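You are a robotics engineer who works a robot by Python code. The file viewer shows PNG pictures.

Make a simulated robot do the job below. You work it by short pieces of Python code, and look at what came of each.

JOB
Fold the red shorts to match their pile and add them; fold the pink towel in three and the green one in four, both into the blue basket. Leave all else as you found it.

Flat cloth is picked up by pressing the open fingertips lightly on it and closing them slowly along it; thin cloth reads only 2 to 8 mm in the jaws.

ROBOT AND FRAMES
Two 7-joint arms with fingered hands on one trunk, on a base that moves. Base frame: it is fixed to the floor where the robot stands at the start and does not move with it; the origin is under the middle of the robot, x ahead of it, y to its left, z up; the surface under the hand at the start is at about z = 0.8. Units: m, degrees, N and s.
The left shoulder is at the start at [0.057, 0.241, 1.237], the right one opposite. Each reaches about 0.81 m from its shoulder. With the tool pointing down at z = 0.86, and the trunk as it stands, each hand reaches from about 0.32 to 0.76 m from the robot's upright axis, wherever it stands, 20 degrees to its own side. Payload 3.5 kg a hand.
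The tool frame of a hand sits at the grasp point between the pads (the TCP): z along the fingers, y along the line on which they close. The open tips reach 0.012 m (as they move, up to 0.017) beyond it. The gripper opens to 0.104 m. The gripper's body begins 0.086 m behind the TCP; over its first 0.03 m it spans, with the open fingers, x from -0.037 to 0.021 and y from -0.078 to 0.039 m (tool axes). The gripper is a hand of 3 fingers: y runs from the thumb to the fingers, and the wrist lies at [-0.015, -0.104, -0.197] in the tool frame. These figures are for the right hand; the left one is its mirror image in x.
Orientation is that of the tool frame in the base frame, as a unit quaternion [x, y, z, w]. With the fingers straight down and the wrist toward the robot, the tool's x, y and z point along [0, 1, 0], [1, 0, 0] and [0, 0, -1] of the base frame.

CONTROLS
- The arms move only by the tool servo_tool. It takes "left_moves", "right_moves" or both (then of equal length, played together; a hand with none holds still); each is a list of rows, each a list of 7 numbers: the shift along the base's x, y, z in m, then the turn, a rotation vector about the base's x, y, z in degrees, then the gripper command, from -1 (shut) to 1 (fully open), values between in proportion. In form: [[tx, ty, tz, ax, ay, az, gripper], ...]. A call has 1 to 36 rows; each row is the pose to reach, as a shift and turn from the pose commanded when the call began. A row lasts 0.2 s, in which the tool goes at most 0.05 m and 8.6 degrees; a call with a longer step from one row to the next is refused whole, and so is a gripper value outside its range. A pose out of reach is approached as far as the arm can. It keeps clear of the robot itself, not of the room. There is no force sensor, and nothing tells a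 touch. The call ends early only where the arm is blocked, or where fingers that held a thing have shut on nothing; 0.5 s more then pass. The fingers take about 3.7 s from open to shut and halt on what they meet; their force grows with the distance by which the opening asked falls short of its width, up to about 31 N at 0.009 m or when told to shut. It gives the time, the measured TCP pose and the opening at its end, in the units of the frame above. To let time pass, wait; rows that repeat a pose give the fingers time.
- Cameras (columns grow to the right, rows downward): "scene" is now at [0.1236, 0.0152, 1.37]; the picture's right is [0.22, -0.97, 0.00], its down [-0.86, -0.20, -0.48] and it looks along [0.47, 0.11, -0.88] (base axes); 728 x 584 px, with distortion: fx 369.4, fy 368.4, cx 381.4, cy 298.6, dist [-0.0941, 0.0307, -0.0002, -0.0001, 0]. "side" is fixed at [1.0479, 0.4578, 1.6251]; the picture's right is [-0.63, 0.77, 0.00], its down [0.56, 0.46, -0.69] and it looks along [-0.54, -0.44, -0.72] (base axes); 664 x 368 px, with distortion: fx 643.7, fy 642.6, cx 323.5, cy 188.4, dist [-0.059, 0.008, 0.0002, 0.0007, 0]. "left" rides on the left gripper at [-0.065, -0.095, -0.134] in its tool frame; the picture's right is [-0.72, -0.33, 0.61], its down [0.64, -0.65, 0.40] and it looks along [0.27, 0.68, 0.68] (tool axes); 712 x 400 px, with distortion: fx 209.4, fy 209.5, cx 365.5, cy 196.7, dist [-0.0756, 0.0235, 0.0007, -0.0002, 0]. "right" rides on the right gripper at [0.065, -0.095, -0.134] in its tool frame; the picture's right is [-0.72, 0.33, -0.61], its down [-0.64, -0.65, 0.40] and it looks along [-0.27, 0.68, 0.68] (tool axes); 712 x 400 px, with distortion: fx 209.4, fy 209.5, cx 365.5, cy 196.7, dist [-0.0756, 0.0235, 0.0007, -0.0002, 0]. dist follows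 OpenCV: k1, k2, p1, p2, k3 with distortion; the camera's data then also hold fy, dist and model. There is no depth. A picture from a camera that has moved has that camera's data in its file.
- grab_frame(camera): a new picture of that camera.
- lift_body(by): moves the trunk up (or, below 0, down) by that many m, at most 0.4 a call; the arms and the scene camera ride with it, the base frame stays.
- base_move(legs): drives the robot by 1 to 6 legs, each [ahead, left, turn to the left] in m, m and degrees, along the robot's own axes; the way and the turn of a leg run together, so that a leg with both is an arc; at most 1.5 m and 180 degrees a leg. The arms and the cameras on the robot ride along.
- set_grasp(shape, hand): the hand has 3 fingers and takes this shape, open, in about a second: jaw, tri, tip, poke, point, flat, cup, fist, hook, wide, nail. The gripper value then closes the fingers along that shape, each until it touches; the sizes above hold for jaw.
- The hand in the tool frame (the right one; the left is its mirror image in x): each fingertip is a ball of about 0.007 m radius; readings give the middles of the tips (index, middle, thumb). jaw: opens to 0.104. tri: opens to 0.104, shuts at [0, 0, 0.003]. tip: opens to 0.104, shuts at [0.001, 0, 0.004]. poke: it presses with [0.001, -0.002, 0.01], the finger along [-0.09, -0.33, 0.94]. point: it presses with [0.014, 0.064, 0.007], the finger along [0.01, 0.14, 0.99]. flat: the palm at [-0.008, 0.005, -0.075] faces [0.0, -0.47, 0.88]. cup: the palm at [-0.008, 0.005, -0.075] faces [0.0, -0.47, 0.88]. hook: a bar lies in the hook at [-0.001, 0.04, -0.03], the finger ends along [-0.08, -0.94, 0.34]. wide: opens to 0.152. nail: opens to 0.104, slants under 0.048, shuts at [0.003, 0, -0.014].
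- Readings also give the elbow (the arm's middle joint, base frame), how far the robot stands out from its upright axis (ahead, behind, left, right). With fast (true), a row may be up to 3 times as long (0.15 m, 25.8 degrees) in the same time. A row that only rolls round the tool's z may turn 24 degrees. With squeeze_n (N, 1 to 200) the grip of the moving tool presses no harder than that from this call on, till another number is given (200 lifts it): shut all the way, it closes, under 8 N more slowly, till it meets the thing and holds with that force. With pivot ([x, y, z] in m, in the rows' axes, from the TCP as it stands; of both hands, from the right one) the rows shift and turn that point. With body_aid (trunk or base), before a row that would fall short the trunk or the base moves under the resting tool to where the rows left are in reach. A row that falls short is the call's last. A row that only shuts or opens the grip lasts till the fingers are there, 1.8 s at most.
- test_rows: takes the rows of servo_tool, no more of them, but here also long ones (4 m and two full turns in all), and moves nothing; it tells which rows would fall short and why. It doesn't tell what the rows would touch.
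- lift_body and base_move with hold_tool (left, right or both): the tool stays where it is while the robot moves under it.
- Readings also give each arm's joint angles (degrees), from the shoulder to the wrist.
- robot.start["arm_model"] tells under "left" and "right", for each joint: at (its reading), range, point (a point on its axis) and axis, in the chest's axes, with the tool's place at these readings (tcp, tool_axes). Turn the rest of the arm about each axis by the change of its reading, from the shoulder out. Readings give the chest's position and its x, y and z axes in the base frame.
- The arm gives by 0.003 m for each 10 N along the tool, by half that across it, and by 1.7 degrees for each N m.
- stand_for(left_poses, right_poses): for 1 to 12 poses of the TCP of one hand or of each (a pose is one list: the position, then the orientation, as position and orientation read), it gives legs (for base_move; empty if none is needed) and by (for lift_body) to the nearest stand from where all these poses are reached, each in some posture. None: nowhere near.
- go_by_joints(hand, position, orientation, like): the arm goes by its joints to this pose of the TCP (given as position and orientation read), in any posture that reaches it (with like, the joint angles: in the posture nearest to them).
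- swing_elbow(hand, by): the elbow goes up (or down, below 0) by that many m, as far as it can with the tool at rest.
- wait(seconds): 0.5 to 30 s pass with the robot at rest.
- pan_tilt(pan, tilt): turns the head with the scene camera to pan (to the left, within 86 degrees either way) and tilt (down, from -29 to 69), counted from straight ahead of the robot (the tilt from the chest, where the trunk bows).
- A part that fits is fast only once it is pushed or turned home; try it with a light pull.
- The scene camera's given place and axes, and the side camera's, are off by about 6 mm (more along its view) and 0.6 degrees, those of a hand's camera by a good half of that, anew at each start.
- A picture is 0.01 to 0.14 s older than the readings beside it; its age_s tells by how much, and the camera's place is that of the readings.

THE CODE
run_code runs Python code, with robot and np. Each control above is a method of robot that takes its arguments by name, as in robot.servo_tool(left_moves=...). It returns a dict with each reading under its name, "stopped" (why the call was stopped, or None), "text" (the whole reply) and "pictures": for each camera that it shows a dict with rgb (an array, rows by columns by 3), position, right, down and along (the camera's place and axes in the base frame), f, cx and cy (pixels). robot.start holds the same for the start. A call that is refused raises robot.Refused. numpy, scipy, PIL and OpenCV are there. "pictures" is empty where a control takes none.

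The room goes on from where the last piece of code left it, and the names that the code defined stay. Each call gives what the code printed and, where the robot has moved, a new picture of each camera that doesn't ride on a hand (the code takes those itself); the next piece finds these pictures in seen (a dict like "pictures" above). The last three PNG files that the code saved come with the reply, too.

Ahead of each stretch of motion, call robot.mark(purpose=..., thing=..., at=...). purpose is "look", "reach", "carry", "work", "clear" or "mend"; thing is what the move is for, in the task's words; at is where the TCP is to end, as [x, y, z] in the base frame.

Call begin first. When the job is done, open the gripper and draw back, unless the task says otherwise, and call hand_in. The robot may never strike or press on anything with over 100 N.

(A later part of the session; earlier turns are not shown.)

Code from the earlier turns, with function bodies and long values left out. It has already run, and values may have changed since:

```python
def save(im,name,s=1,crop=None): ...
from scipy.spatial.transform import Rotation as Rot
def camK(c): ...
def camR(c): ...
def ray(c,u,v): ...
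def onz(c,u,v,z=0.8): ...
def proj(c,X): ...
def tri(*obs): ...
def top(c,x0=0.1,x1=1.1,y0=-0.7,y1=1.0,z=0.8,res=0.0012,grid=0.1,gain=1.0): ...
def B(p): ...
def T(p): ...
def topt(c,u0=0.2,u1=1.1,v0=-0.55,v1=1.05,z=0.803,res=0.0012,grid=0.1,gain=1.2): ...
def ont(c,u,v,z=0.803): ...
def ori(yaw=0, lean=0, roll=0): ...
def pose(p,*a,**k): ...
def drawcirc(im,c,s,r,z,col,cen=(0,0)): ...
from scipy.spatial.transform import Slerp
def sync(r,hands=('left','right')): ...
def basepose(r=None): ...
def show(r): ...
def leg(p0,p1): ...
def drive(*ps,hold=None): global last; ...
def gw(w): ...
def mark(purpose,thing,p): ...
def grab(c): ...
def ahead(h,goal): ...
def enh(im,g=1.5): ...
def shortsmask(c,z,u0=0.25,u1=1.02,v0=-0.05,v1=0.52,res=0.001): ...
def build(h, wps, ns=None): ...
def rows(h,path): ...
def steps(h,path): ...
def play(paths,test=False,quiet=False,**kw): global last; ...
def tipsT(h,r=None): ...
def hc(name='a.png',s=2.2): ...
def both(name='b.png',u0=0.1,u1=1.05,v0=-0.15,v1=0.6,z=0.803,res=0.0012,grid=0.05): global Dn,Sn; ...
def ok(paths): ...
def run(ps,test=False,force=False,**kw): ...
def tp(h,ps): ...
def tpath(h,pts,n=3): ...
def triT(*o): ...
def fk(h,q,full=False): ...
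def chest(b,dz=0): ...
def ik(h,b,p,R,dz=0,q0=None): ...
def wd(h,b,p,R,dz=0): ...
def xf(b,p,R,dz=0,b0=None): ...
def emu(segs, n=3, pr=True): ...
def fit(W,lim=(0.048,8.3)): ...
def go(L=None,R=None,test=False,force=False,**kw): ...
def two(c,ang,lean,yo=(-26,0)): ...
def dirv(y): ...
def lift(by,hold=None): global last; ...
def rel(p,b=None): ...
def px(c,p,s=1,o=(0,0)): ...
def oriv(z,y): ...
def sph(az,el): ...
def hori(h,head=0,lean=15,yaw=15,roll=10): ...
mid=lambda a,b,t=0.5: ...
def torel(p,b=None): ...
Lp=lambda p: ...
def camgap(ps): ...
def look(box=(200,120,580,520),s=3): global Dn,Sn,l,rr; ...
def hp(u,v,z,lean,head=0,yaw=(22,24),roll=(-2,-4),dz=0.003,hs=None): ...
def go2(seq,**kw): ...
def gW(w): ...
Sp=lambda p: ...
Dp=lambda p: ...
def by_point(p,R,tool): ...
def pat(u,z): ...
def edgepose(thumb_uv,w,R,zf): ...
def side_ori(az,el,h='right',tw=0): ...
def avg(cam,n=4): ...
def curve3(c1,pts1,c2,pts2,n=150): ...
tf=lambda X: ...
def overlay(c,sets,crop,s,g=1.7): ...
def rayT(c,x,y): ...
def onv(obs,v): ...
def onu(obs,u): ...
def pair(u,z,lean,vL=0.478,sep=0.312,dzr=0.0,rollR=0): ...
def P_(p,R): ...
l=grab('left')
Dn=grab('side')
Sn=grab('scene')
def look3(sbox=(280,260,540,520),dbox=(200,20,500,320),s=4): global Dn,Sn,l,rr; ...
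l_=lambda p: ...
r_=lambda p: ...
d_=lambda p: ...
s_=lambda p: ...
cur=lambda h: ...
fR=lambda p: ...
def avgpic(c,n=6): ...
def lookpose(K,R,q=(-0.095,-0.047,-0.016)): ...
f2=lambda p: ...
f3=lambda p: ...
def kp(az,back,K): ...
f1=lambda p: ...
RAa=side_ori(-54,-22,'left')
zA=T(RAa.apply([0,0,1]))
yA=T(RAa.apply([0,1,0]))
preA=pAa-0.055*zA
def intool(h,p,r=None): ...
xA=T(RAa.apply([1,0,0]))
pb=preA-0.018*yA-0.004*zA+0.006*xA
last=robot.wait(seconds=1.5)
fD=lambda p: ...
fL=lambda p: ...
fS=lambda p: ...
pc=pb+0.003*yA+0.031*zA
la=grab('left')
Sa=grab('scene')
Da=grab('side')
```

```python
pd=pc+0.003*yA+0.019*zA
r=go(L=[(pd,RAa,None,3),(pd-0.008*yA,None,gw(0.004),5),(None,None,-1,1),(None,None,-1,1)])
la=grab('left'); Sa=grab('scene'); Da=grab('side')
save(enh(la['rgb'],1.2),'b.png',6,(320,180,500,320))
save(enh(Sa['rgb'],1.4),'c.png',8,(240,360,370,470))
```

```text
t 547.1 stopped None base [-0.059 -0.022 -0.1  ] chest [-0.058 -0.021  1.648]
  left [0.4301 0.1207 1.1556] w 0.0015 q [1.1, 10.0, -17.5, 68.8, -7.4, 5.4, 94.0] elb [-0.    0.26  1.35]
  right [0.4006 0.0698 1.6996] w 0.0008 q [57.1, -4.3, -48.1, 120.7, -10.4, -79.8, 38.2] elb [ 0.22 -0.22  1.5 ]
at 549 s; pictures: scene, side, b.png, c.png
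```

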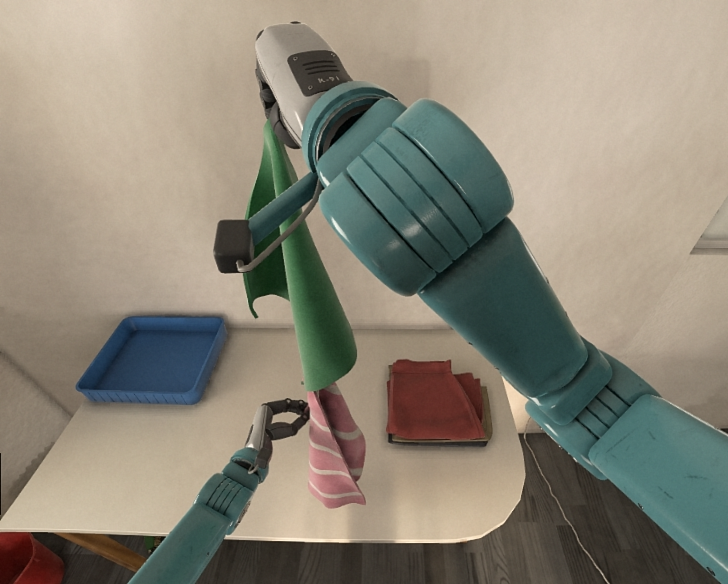

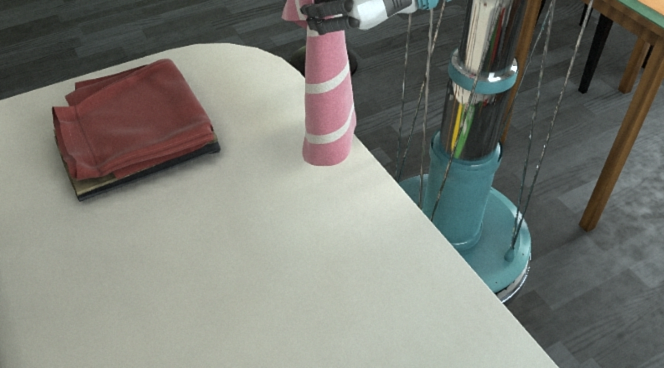

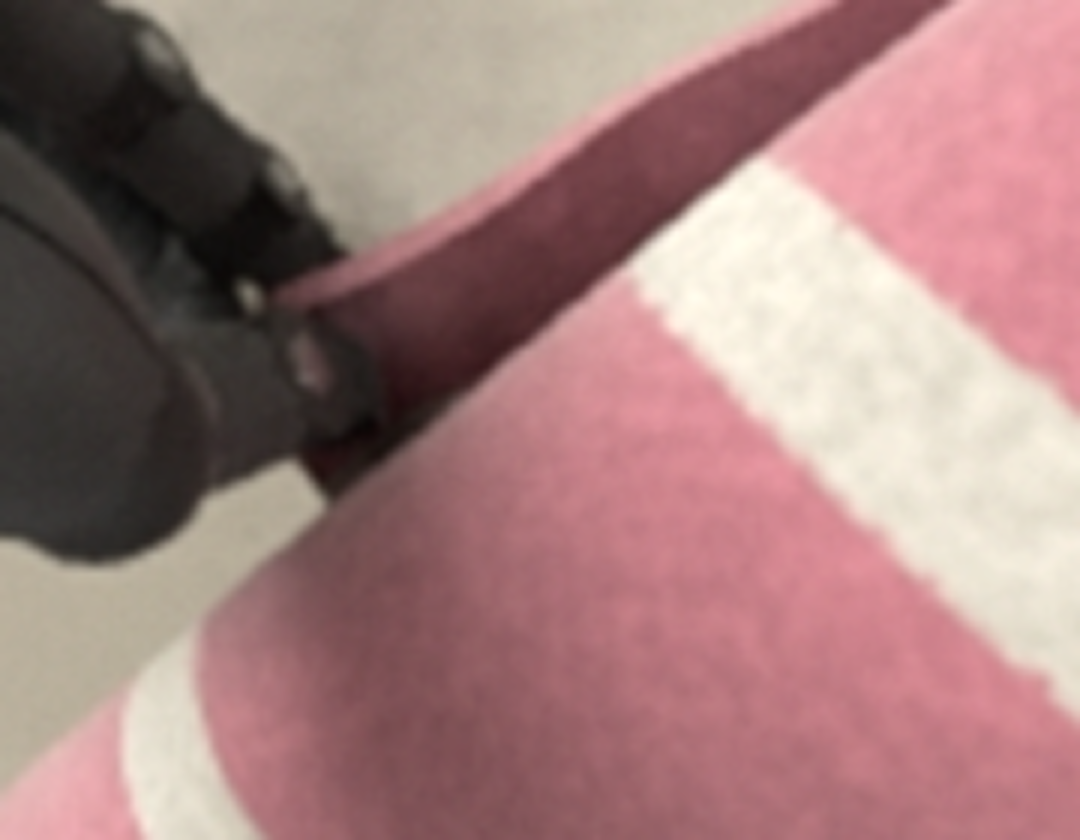

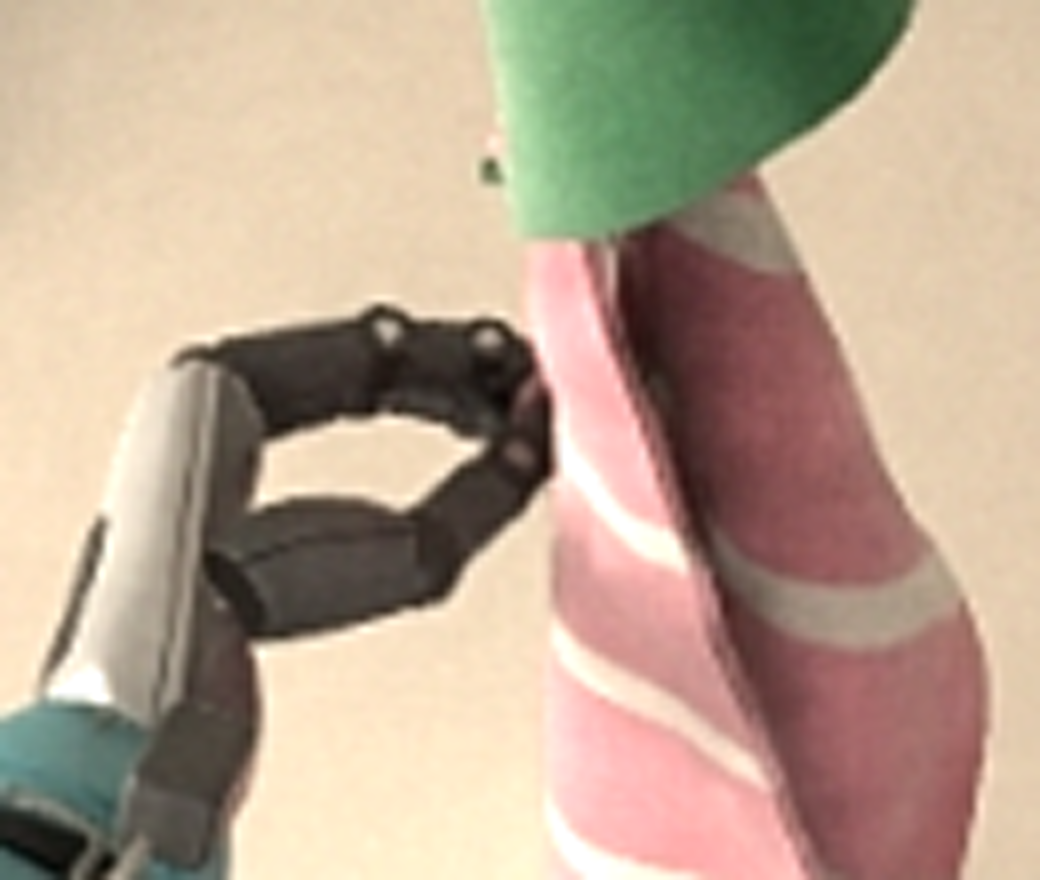

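```python
mark('carry','pink towel',(0.46,0.135,1.35))
Rl=ori(-15,42,0); sl=Slerp([0,1],Rot.concatenate([RAa,Rl]))
Lw=[((0.455,0.135,1.215),sl(0.35),None,6),((0.465,0.138,1.29),sl(0.7),None,5),((0.47,0.135,1.355),Rl,None,5)]
Rw=[((0.43,-0.02,1.71),ori(20,58,0),None,6),((0.45,-0.085,1.715),ori(15,58,0),None,5),((0.465,-0.125,1.72),ori(12,58,0),None,5)]
if go(L=Lw,R=Rw,test=True):
    r=go(L=Lw,R=Rw)
    look3((220,100,560,560),(150,0,450,240),2.6)
```

```text
{'left': (np.float64(0.0161), np.float64(5.36)), 'right': (np.float64(0.0167), np.float64(1.0))} every row is in reach
t 553.9 stopped None base [-0.059 -0.022 -0.1  ] chest [-0.058 -0.021  1.648]
  left [0.4687 0.1357 1.3552] w 0.0001 q [19.0, 38.4, -42.3, 110.9, -18.8, -35.5, 61.4] elb [0.06 0.39 1.42]
  right [ 0.465  -0.1244  1.7197] w 0.0008 q [62.8, 27.7, -38.5, 127.0, 7.1, -76.8, 45.9] elb [ 0.22 -0.39  1.54]
at 557 s; pictures: scene, side, b.png, a.png, c.png
```

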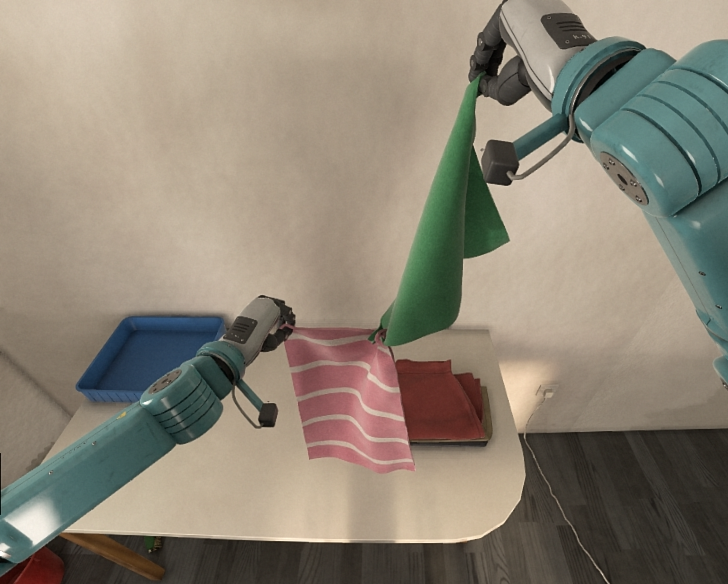

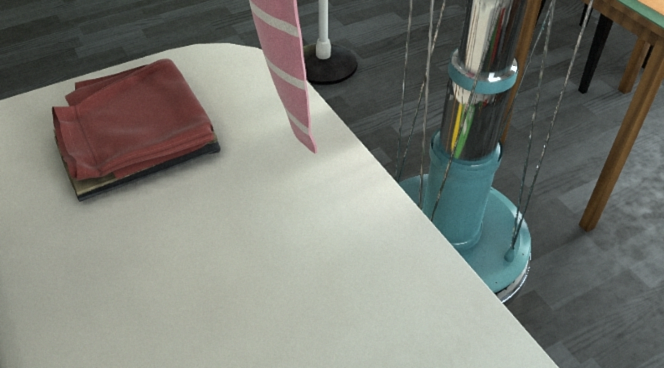

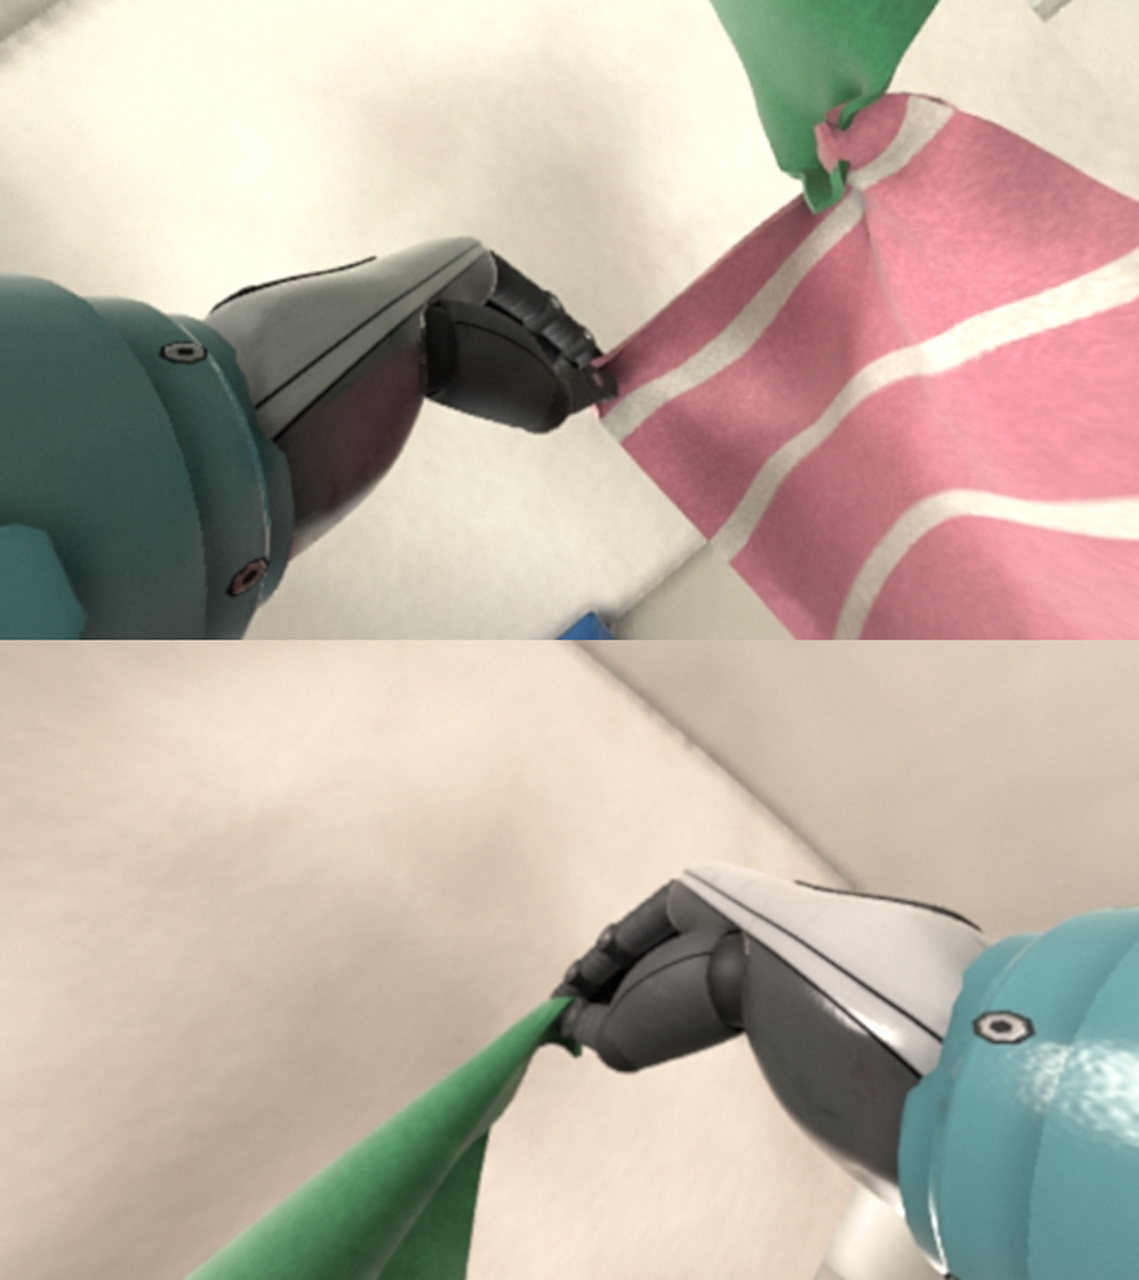

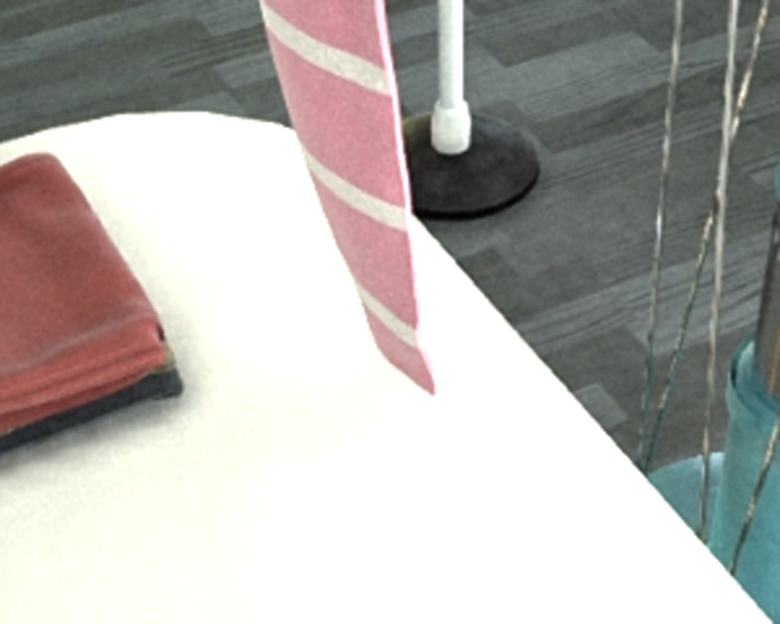

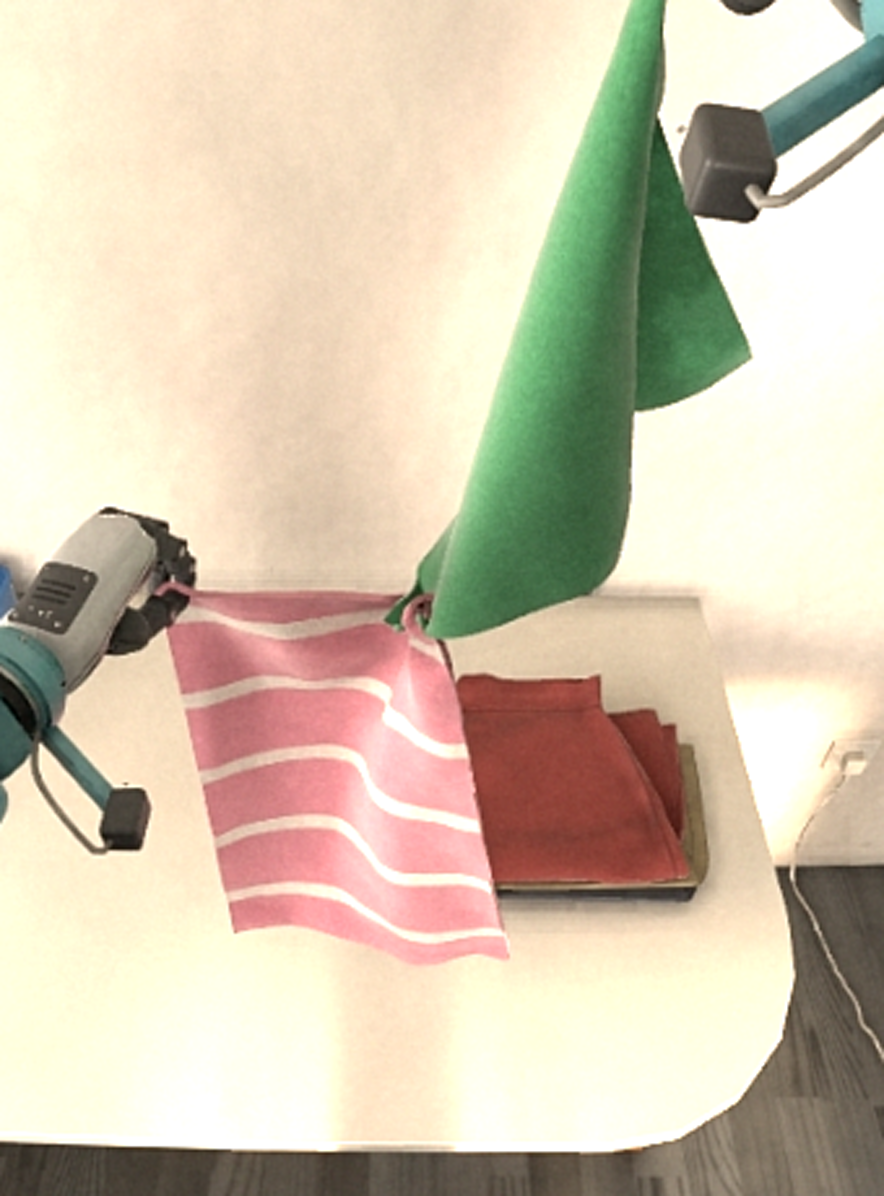

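```python
print(onu(px(Sn,(420,600),2.6,(220,100)),0.465),onu(px(Sn,(235,930),2.6,(220,100)),0.45),onu(px(Sn,(508,958),2.6,(220,100)),0.45))
def hands(u,z,leanL=50,leanR=56,lead=0.0,vL=0.36,sep=0.235,dz=0.368,yawL=-10,yawR=12):
    return {'left':(np.array([u,vL,z]),ori(yawL,leanL,0)),'right':(np.array([u-lead,vL-sep,z+dz]),ori(yawR,leanR,0))}
bA=(0.055,0.205,0); bB=(-0.21,0.15,0)
emu([(bA,0,hands(0.78,1.36,55)),(bA,-0.10,hands(0.78,1.26,55)),(bA,-0.10,hands(0.655,1.15,50,54,0.01)),(bA,-0.10,hands(0.53,1.04,45,52,0.03,dz=0.366))],n=5)
emu([(bA,-0.10,hands(0.53,1.04,45,52,0.03)),(bB,-0.30,hands(0.53,1.04,45,52,0.03)),(bB,-0.30,hands(0.40,0.925,38,50,0.05,dz=0.362)),(bB,-0.30,hands(0.275,0.822,28,48,0.07,dz=0.358))],n=5)
```

```text
[ 0.465      -0.02021883  1.35021986] [0.45       0.1602941  0.89226036] [ 0.45       -0.10986171  0.82861919]
True 
True
at 559 s; pictures: scene, side
```

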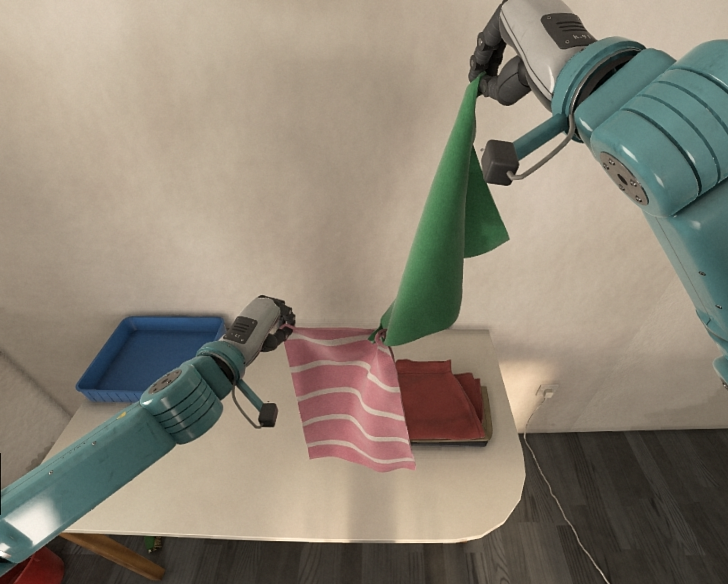

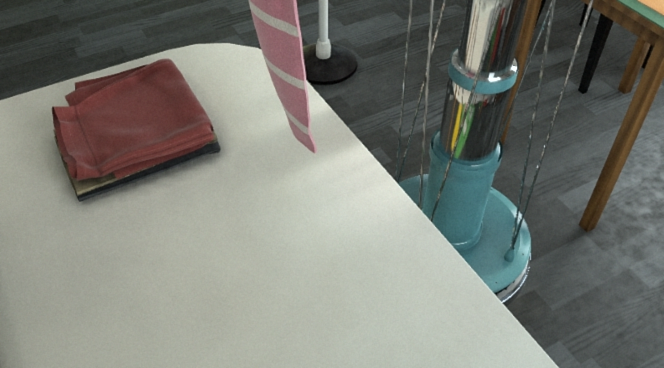

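```python
def goH(seq,**kw):
    return go(L=[s['left']+(None,n) for s,n in seq],R=[s['right']+(None,n) for s,n in seq],**kw)
mark('carry','pink towel',(0.275,0.36,0.822))
drive(bA)
r=goH([(hands(0.78,1.365,55),9)])
lift(-0.10)
r=goH([(hands(0.655,1.15,50,54,0.01),8),(hands(0.53,1.04,45,52,0.03,dz=0.366),8)])
look3((200,100,560,560),(150,0,500,368),2.6)
```

```text
t 561.0 stopped None base [0.056 0.201 0.   ] chest [0.054 0.202 1.648]
  left [0.5815 0.3602 1.3559] w 0.0001 q [19.2, 38.5, -42.5, 110.8, -18.7, -35.7, 61.1] elb [0.18 0.62 1.42]
  right [0.5775 0.0984 1.7203] w 0.0008 q [62.9, 27.7, -38.4, 127.0, 7.2, -76.9, 45.9] elb [ 0.33 -0.16  1.54]
t 564.7 stopped None base [0.056 0.201 0.   ] chest [0.056 0.205 1.647]
  left [0.7824 0.3617 1.3637] w 0.0 q [39.9, -2.1, -3.5, 47.2, -51.5, 7.9, 52.1] elb [0.29 0.43 1.43]
  right [0.7831 0.1288 1.7322] w 0.0008 q [78.8, 10.6, -42.4, 67.3, 10.0, -41.8, 37.0] elb [ 0.37 -0.07  1.61]
t 566.9 stopped None base [0.056 0.201 0.   ] chest [0.056 0.205 1.548]
  left [0.7812 0.362  1.2652] w 0.0 q [39.9, 0.9, -10.6, 48.0, -23.9, 5.6, 31.3] elb [0.29 0.45 1.33]
  right [0.7822 0.1283 1.6331] w 0.0008 q [72.6, 1.5, -24.1, 67.8, 5.7, -43.7, 19.5] elb [ 0.37 -0.03  1.48]
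t 572.2 stopped None base [0.056 0.201 0.   ] chest [0.057 0.205 1.547]
  left [0.5299 0.3599 1.0392] w 0.0 q [-4.3, -1.2, -5.2, 70.4, -17.2, 16.4, 14.4] elb [0.08 0.44 1.25]
  right [0.4988 0.1252 1.4057] w 0.0008 q [15.8, 21.8, -40.7, 139.8, -25.6, -63.7, 41.2] elb [ 0.18 -0.13  1.28]
at 575 s; pictures: scene, side, b.png, a.png, c.png
```

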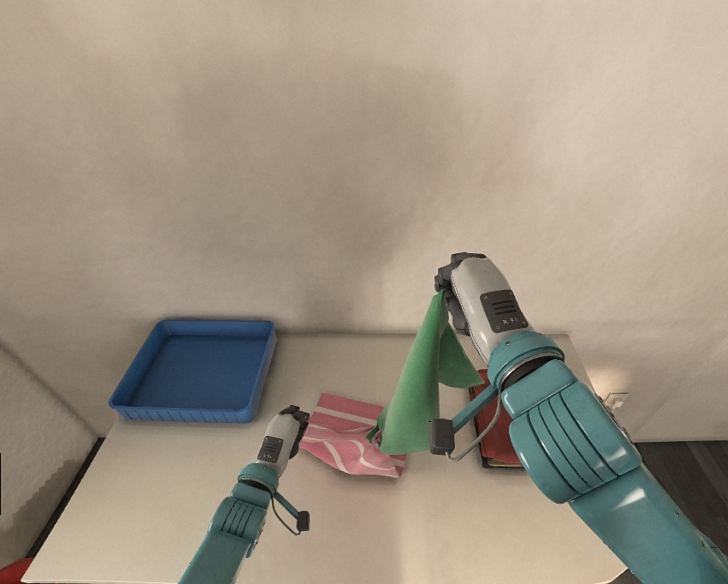

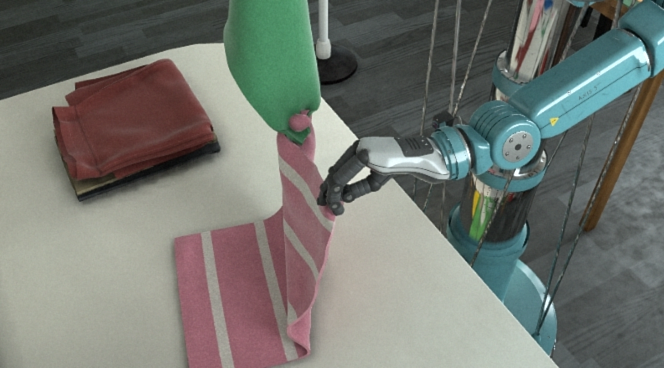

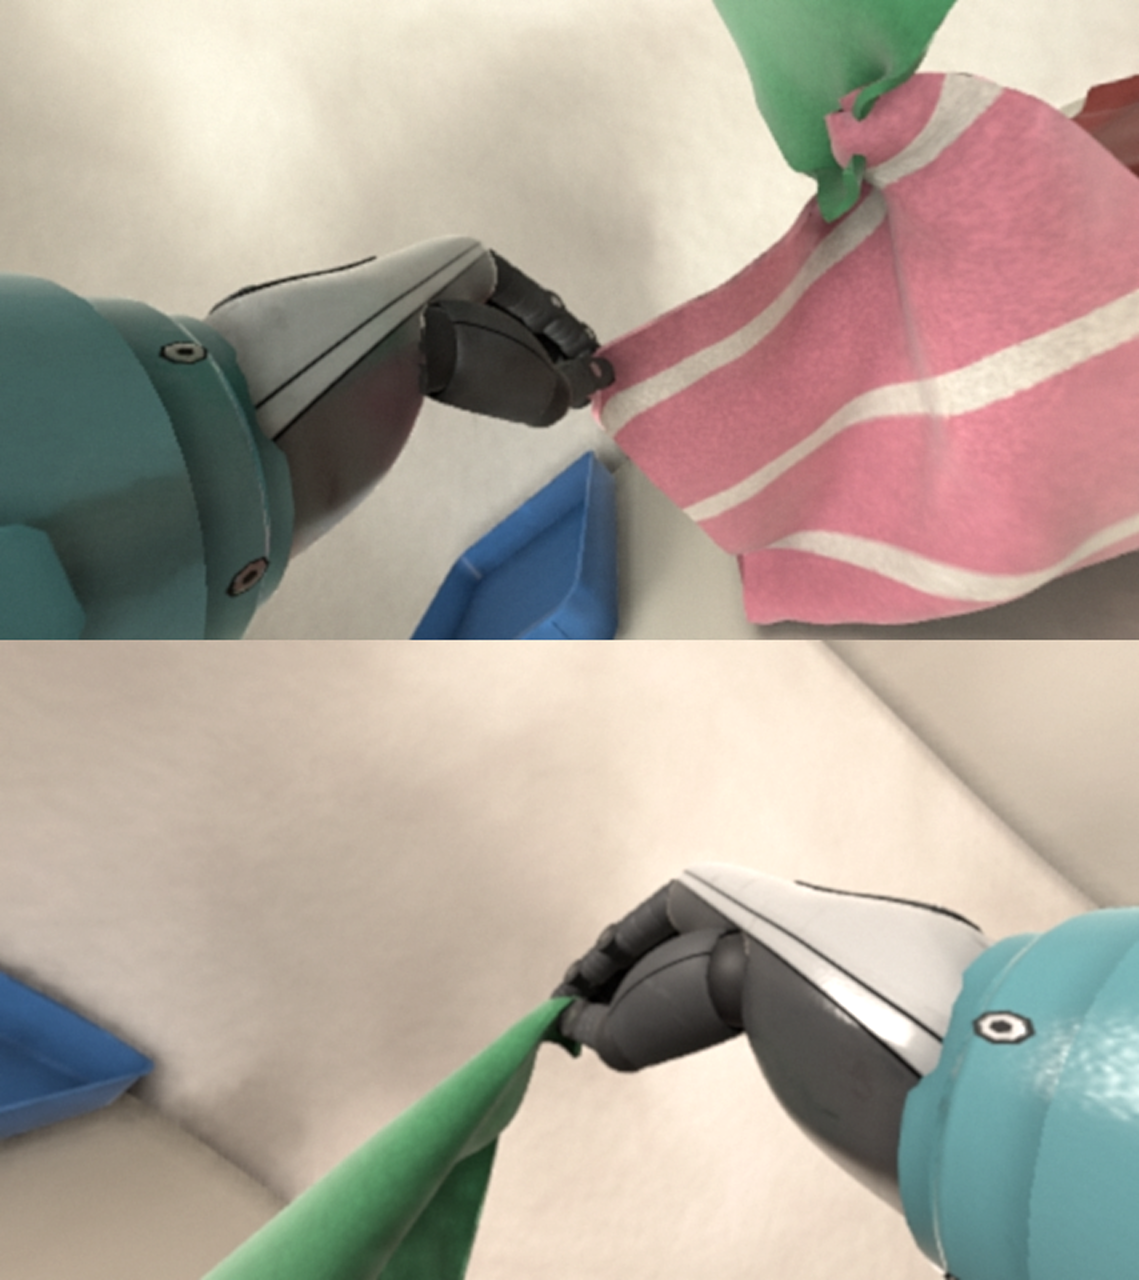

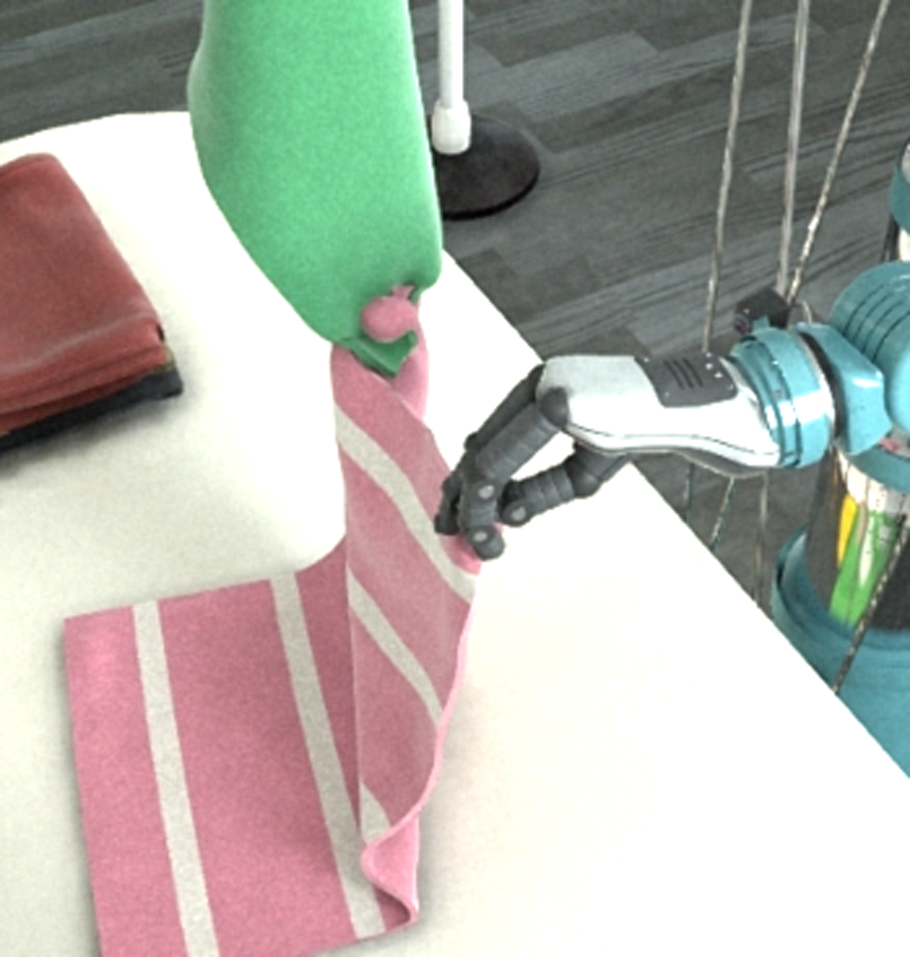

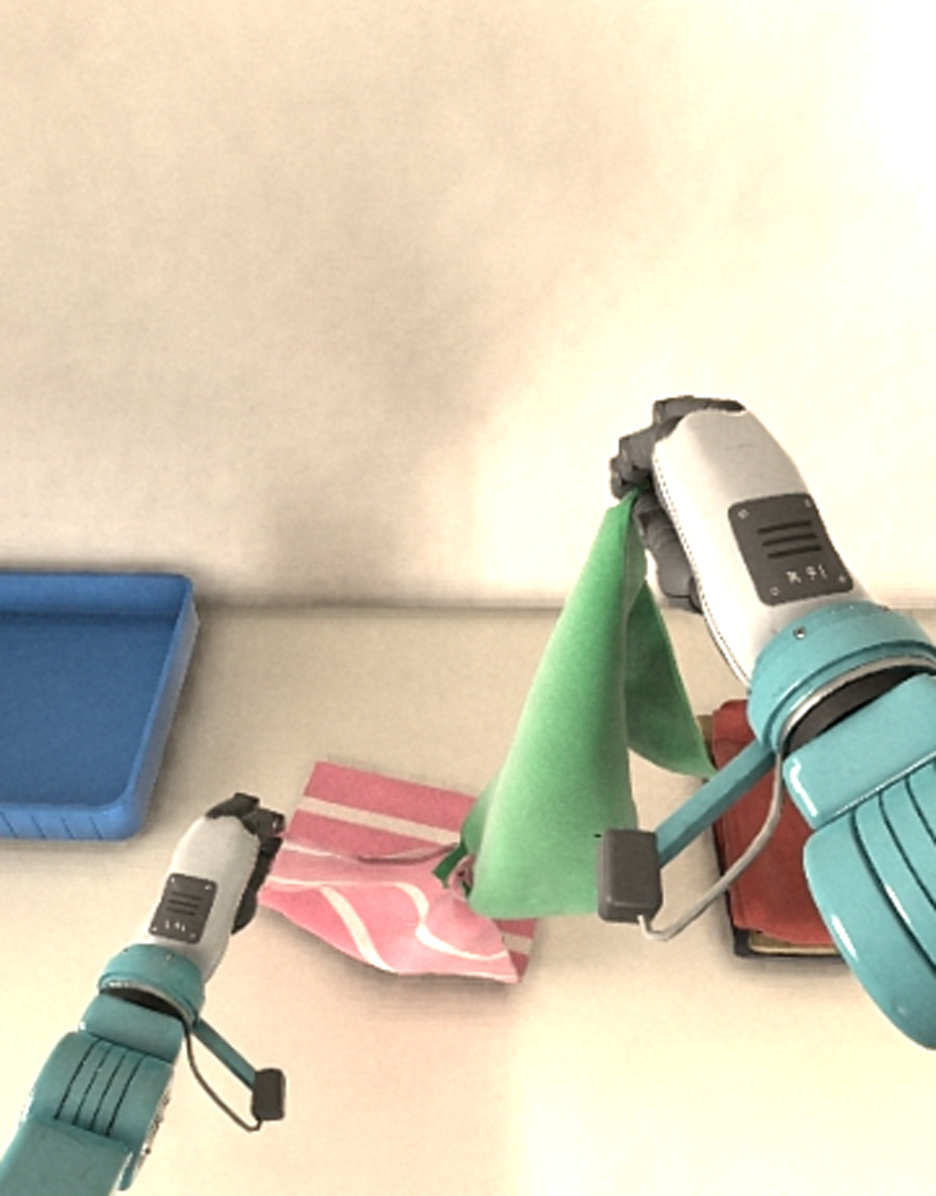

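```python
drive((-0.12,0.17,0),hold='both')
lift(-0.20,hold='both')
drive(bB,hold='both')
r=goH([(hands(0.40,0.935,38,50,0.05,dz=0.362),8),(hands(0.278,0.84,28,48,0.07,dz=0.358),8)])
look3((180,200,540,560),(150,0,500,368),2.8)
```

```text
t 581.0 stopped None base [-0.062  0.186  0.1  ] chest [-0.061  0.184  1.548]
  left [0.531  0.3603 1.0399] w 0.0 q [24.3, -0.4, -3.6, 32.3, -15.5, 26.5, 14.3] elb [0.11 0.42 1.28]
  right [0.4995 0.1258 1.4058] w 0.0008 q [30.7, 15.2, -38.6, 114.0, -19.0, -52.7, 42.6] elb [ 0.13 -0.12  1.3 ]
t 584.9 stopped None base [-0.062  0.186  0.1  ] chest [-0.047  0.184  1.348]
  left [0.531  0.3604 1.0408] w 0.0 q [14.7, 16.5, -19.0, 97.6, -7.0, -24.1, 26.5] elb [0.06 0.5  1.07]
  right [0.4998 0.126  1.407 ] w 0.0008 q [61.6, 8.6, -31.8, 117.4, 1.4, -81.3, 30.7] elb [ 0.24 -0.09  1.22]
t 588.9 stopped None base [-0.212  0.146 -0.1  ] chest [-0.197  0.147  1.348]
  left [0.5287 0.3597 1.0401] w 0.0 q [47.4, 15.1, -31.9, 47.3, 6.0, -3.0, 26.4] elb [0.05 0.45 1.16]
  right [0.497  0.1255 1.4059] w 0.0008 q [73.2, -0.7, -32.1, 74.0, 0.2, -52.7, 29.6] elb [ 0.12 -0.07  1.27]
t 593.4 stopped None base [-0.212  0.146 -0.1  ] chest [-0.197  0.148  1.348]
  left [0.2777 0.3604 0.8397] w 0.0 q [0.5, 17.1, -17.6, 83.3, -5.2, -12.6, 23.0] elb [-0.16  0.47  1.06]
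  right [0.2075 0.1251 1.1986] w 0.0008 q [30.2, 18.4, -61.3, 139.7, -33.7, -82.6, 50.0] elb [-0.03 -0.16  1.09]
at 596 s; pictures: scene, side, b.png, a.png, c.png
```

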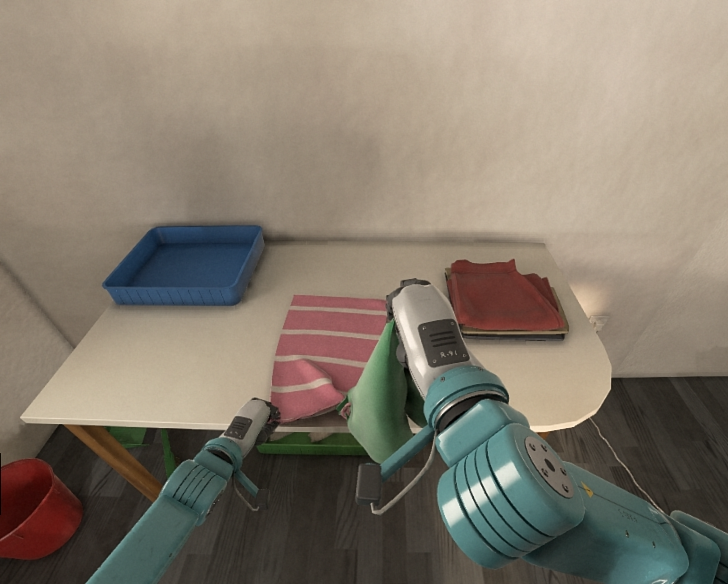

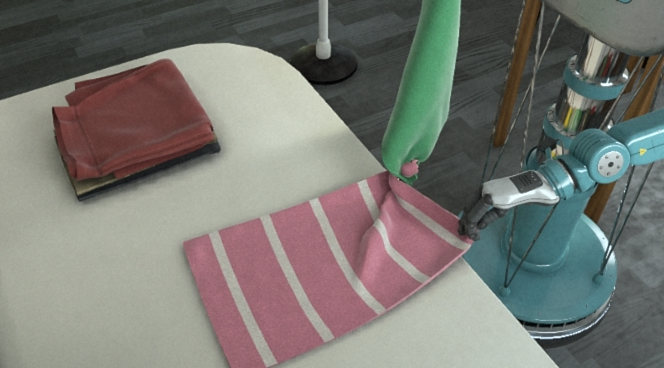

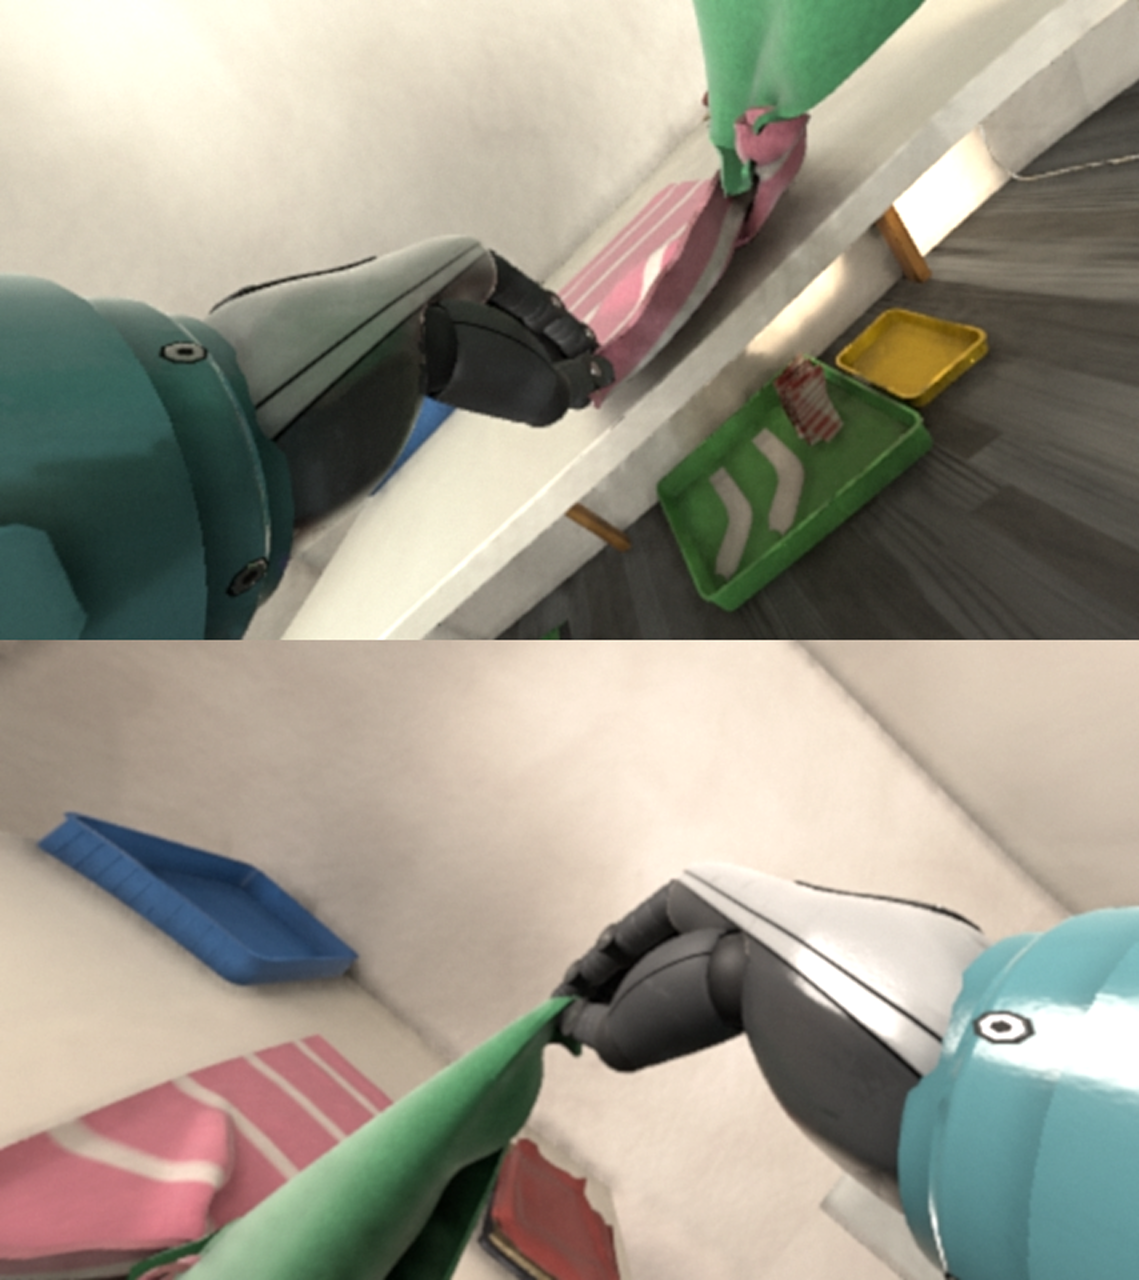

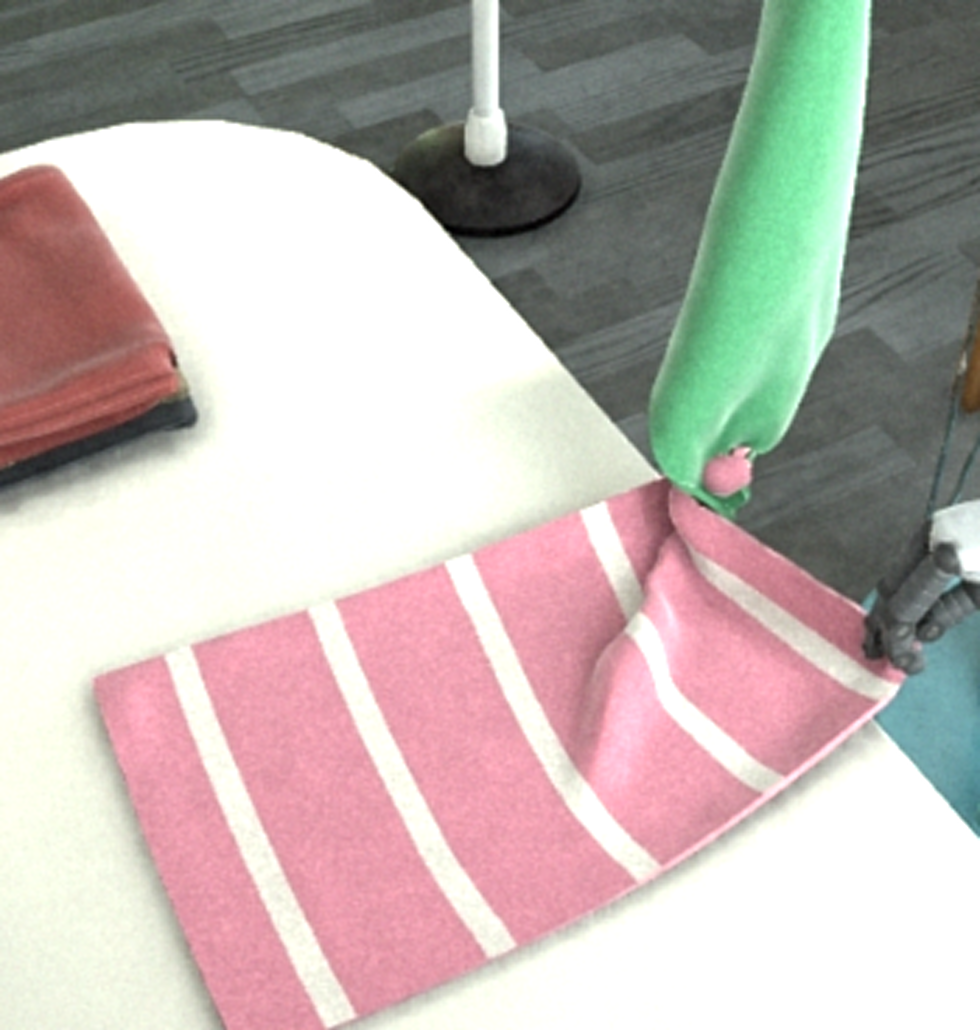

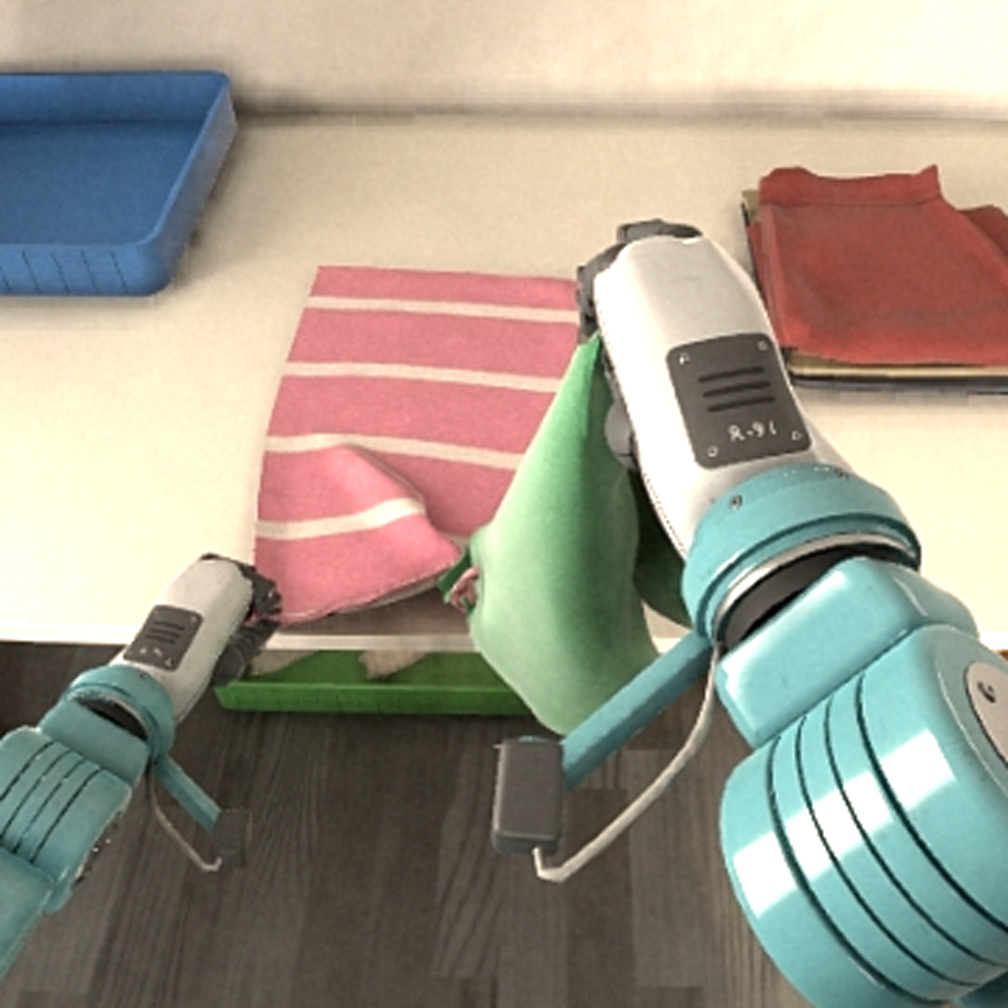

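```python
fD=lambda p:px(Dn,p,2.8,(150,0)); fS=lambda p:px(Sn,p,2.8,(180,200)); fL=lambda p:px(l,p,1.6)
print('ball',triT(fD((735,470)),fS((463,590))),triT(fD((735,470)),fL((755,135))))
print('G1',triT(fD((733,515)),fS((440,592))))
for nm,p in [('farR',(95,678)),('r1',(180,648)),('r4',(595,505)),('rB',(662,478)),('l3',(648,875))]: print(nm,ont(*fD(p)))
print('farL',ont(*fS((318,267))))
save(np.hstack([topt(Dn,0.2,0.85,-0.1,0.5,res=0.0008),topt(Sn,0.2,0.85,-0.1,0.5,res=0.0008)]),'a.png')
```

```text
ball (array([0.292 , 0.2141, 0.8683]), array([0.006, 0.006])) (array([0.2955, 0.2099, 0.8691]), array([0.0009, 0.0009]))
G1 (array([0.3021, 0.2318, 0.8498]), array([0.007, 0.007]))
farR [0.67994829 0.12188442 0.803     ]
r1 [0.62715463 0.12422615 0.803     ]
r4 [0.34812248 0.13936203 0.803     ]
rB [0.29705166 0.1389523  0.803     ]
l3 [0.46652697 0.39234147 0.803     ]
farL [0.70086447 0.40288862 0.803     ]
at 596 s; pictures: a.png
```

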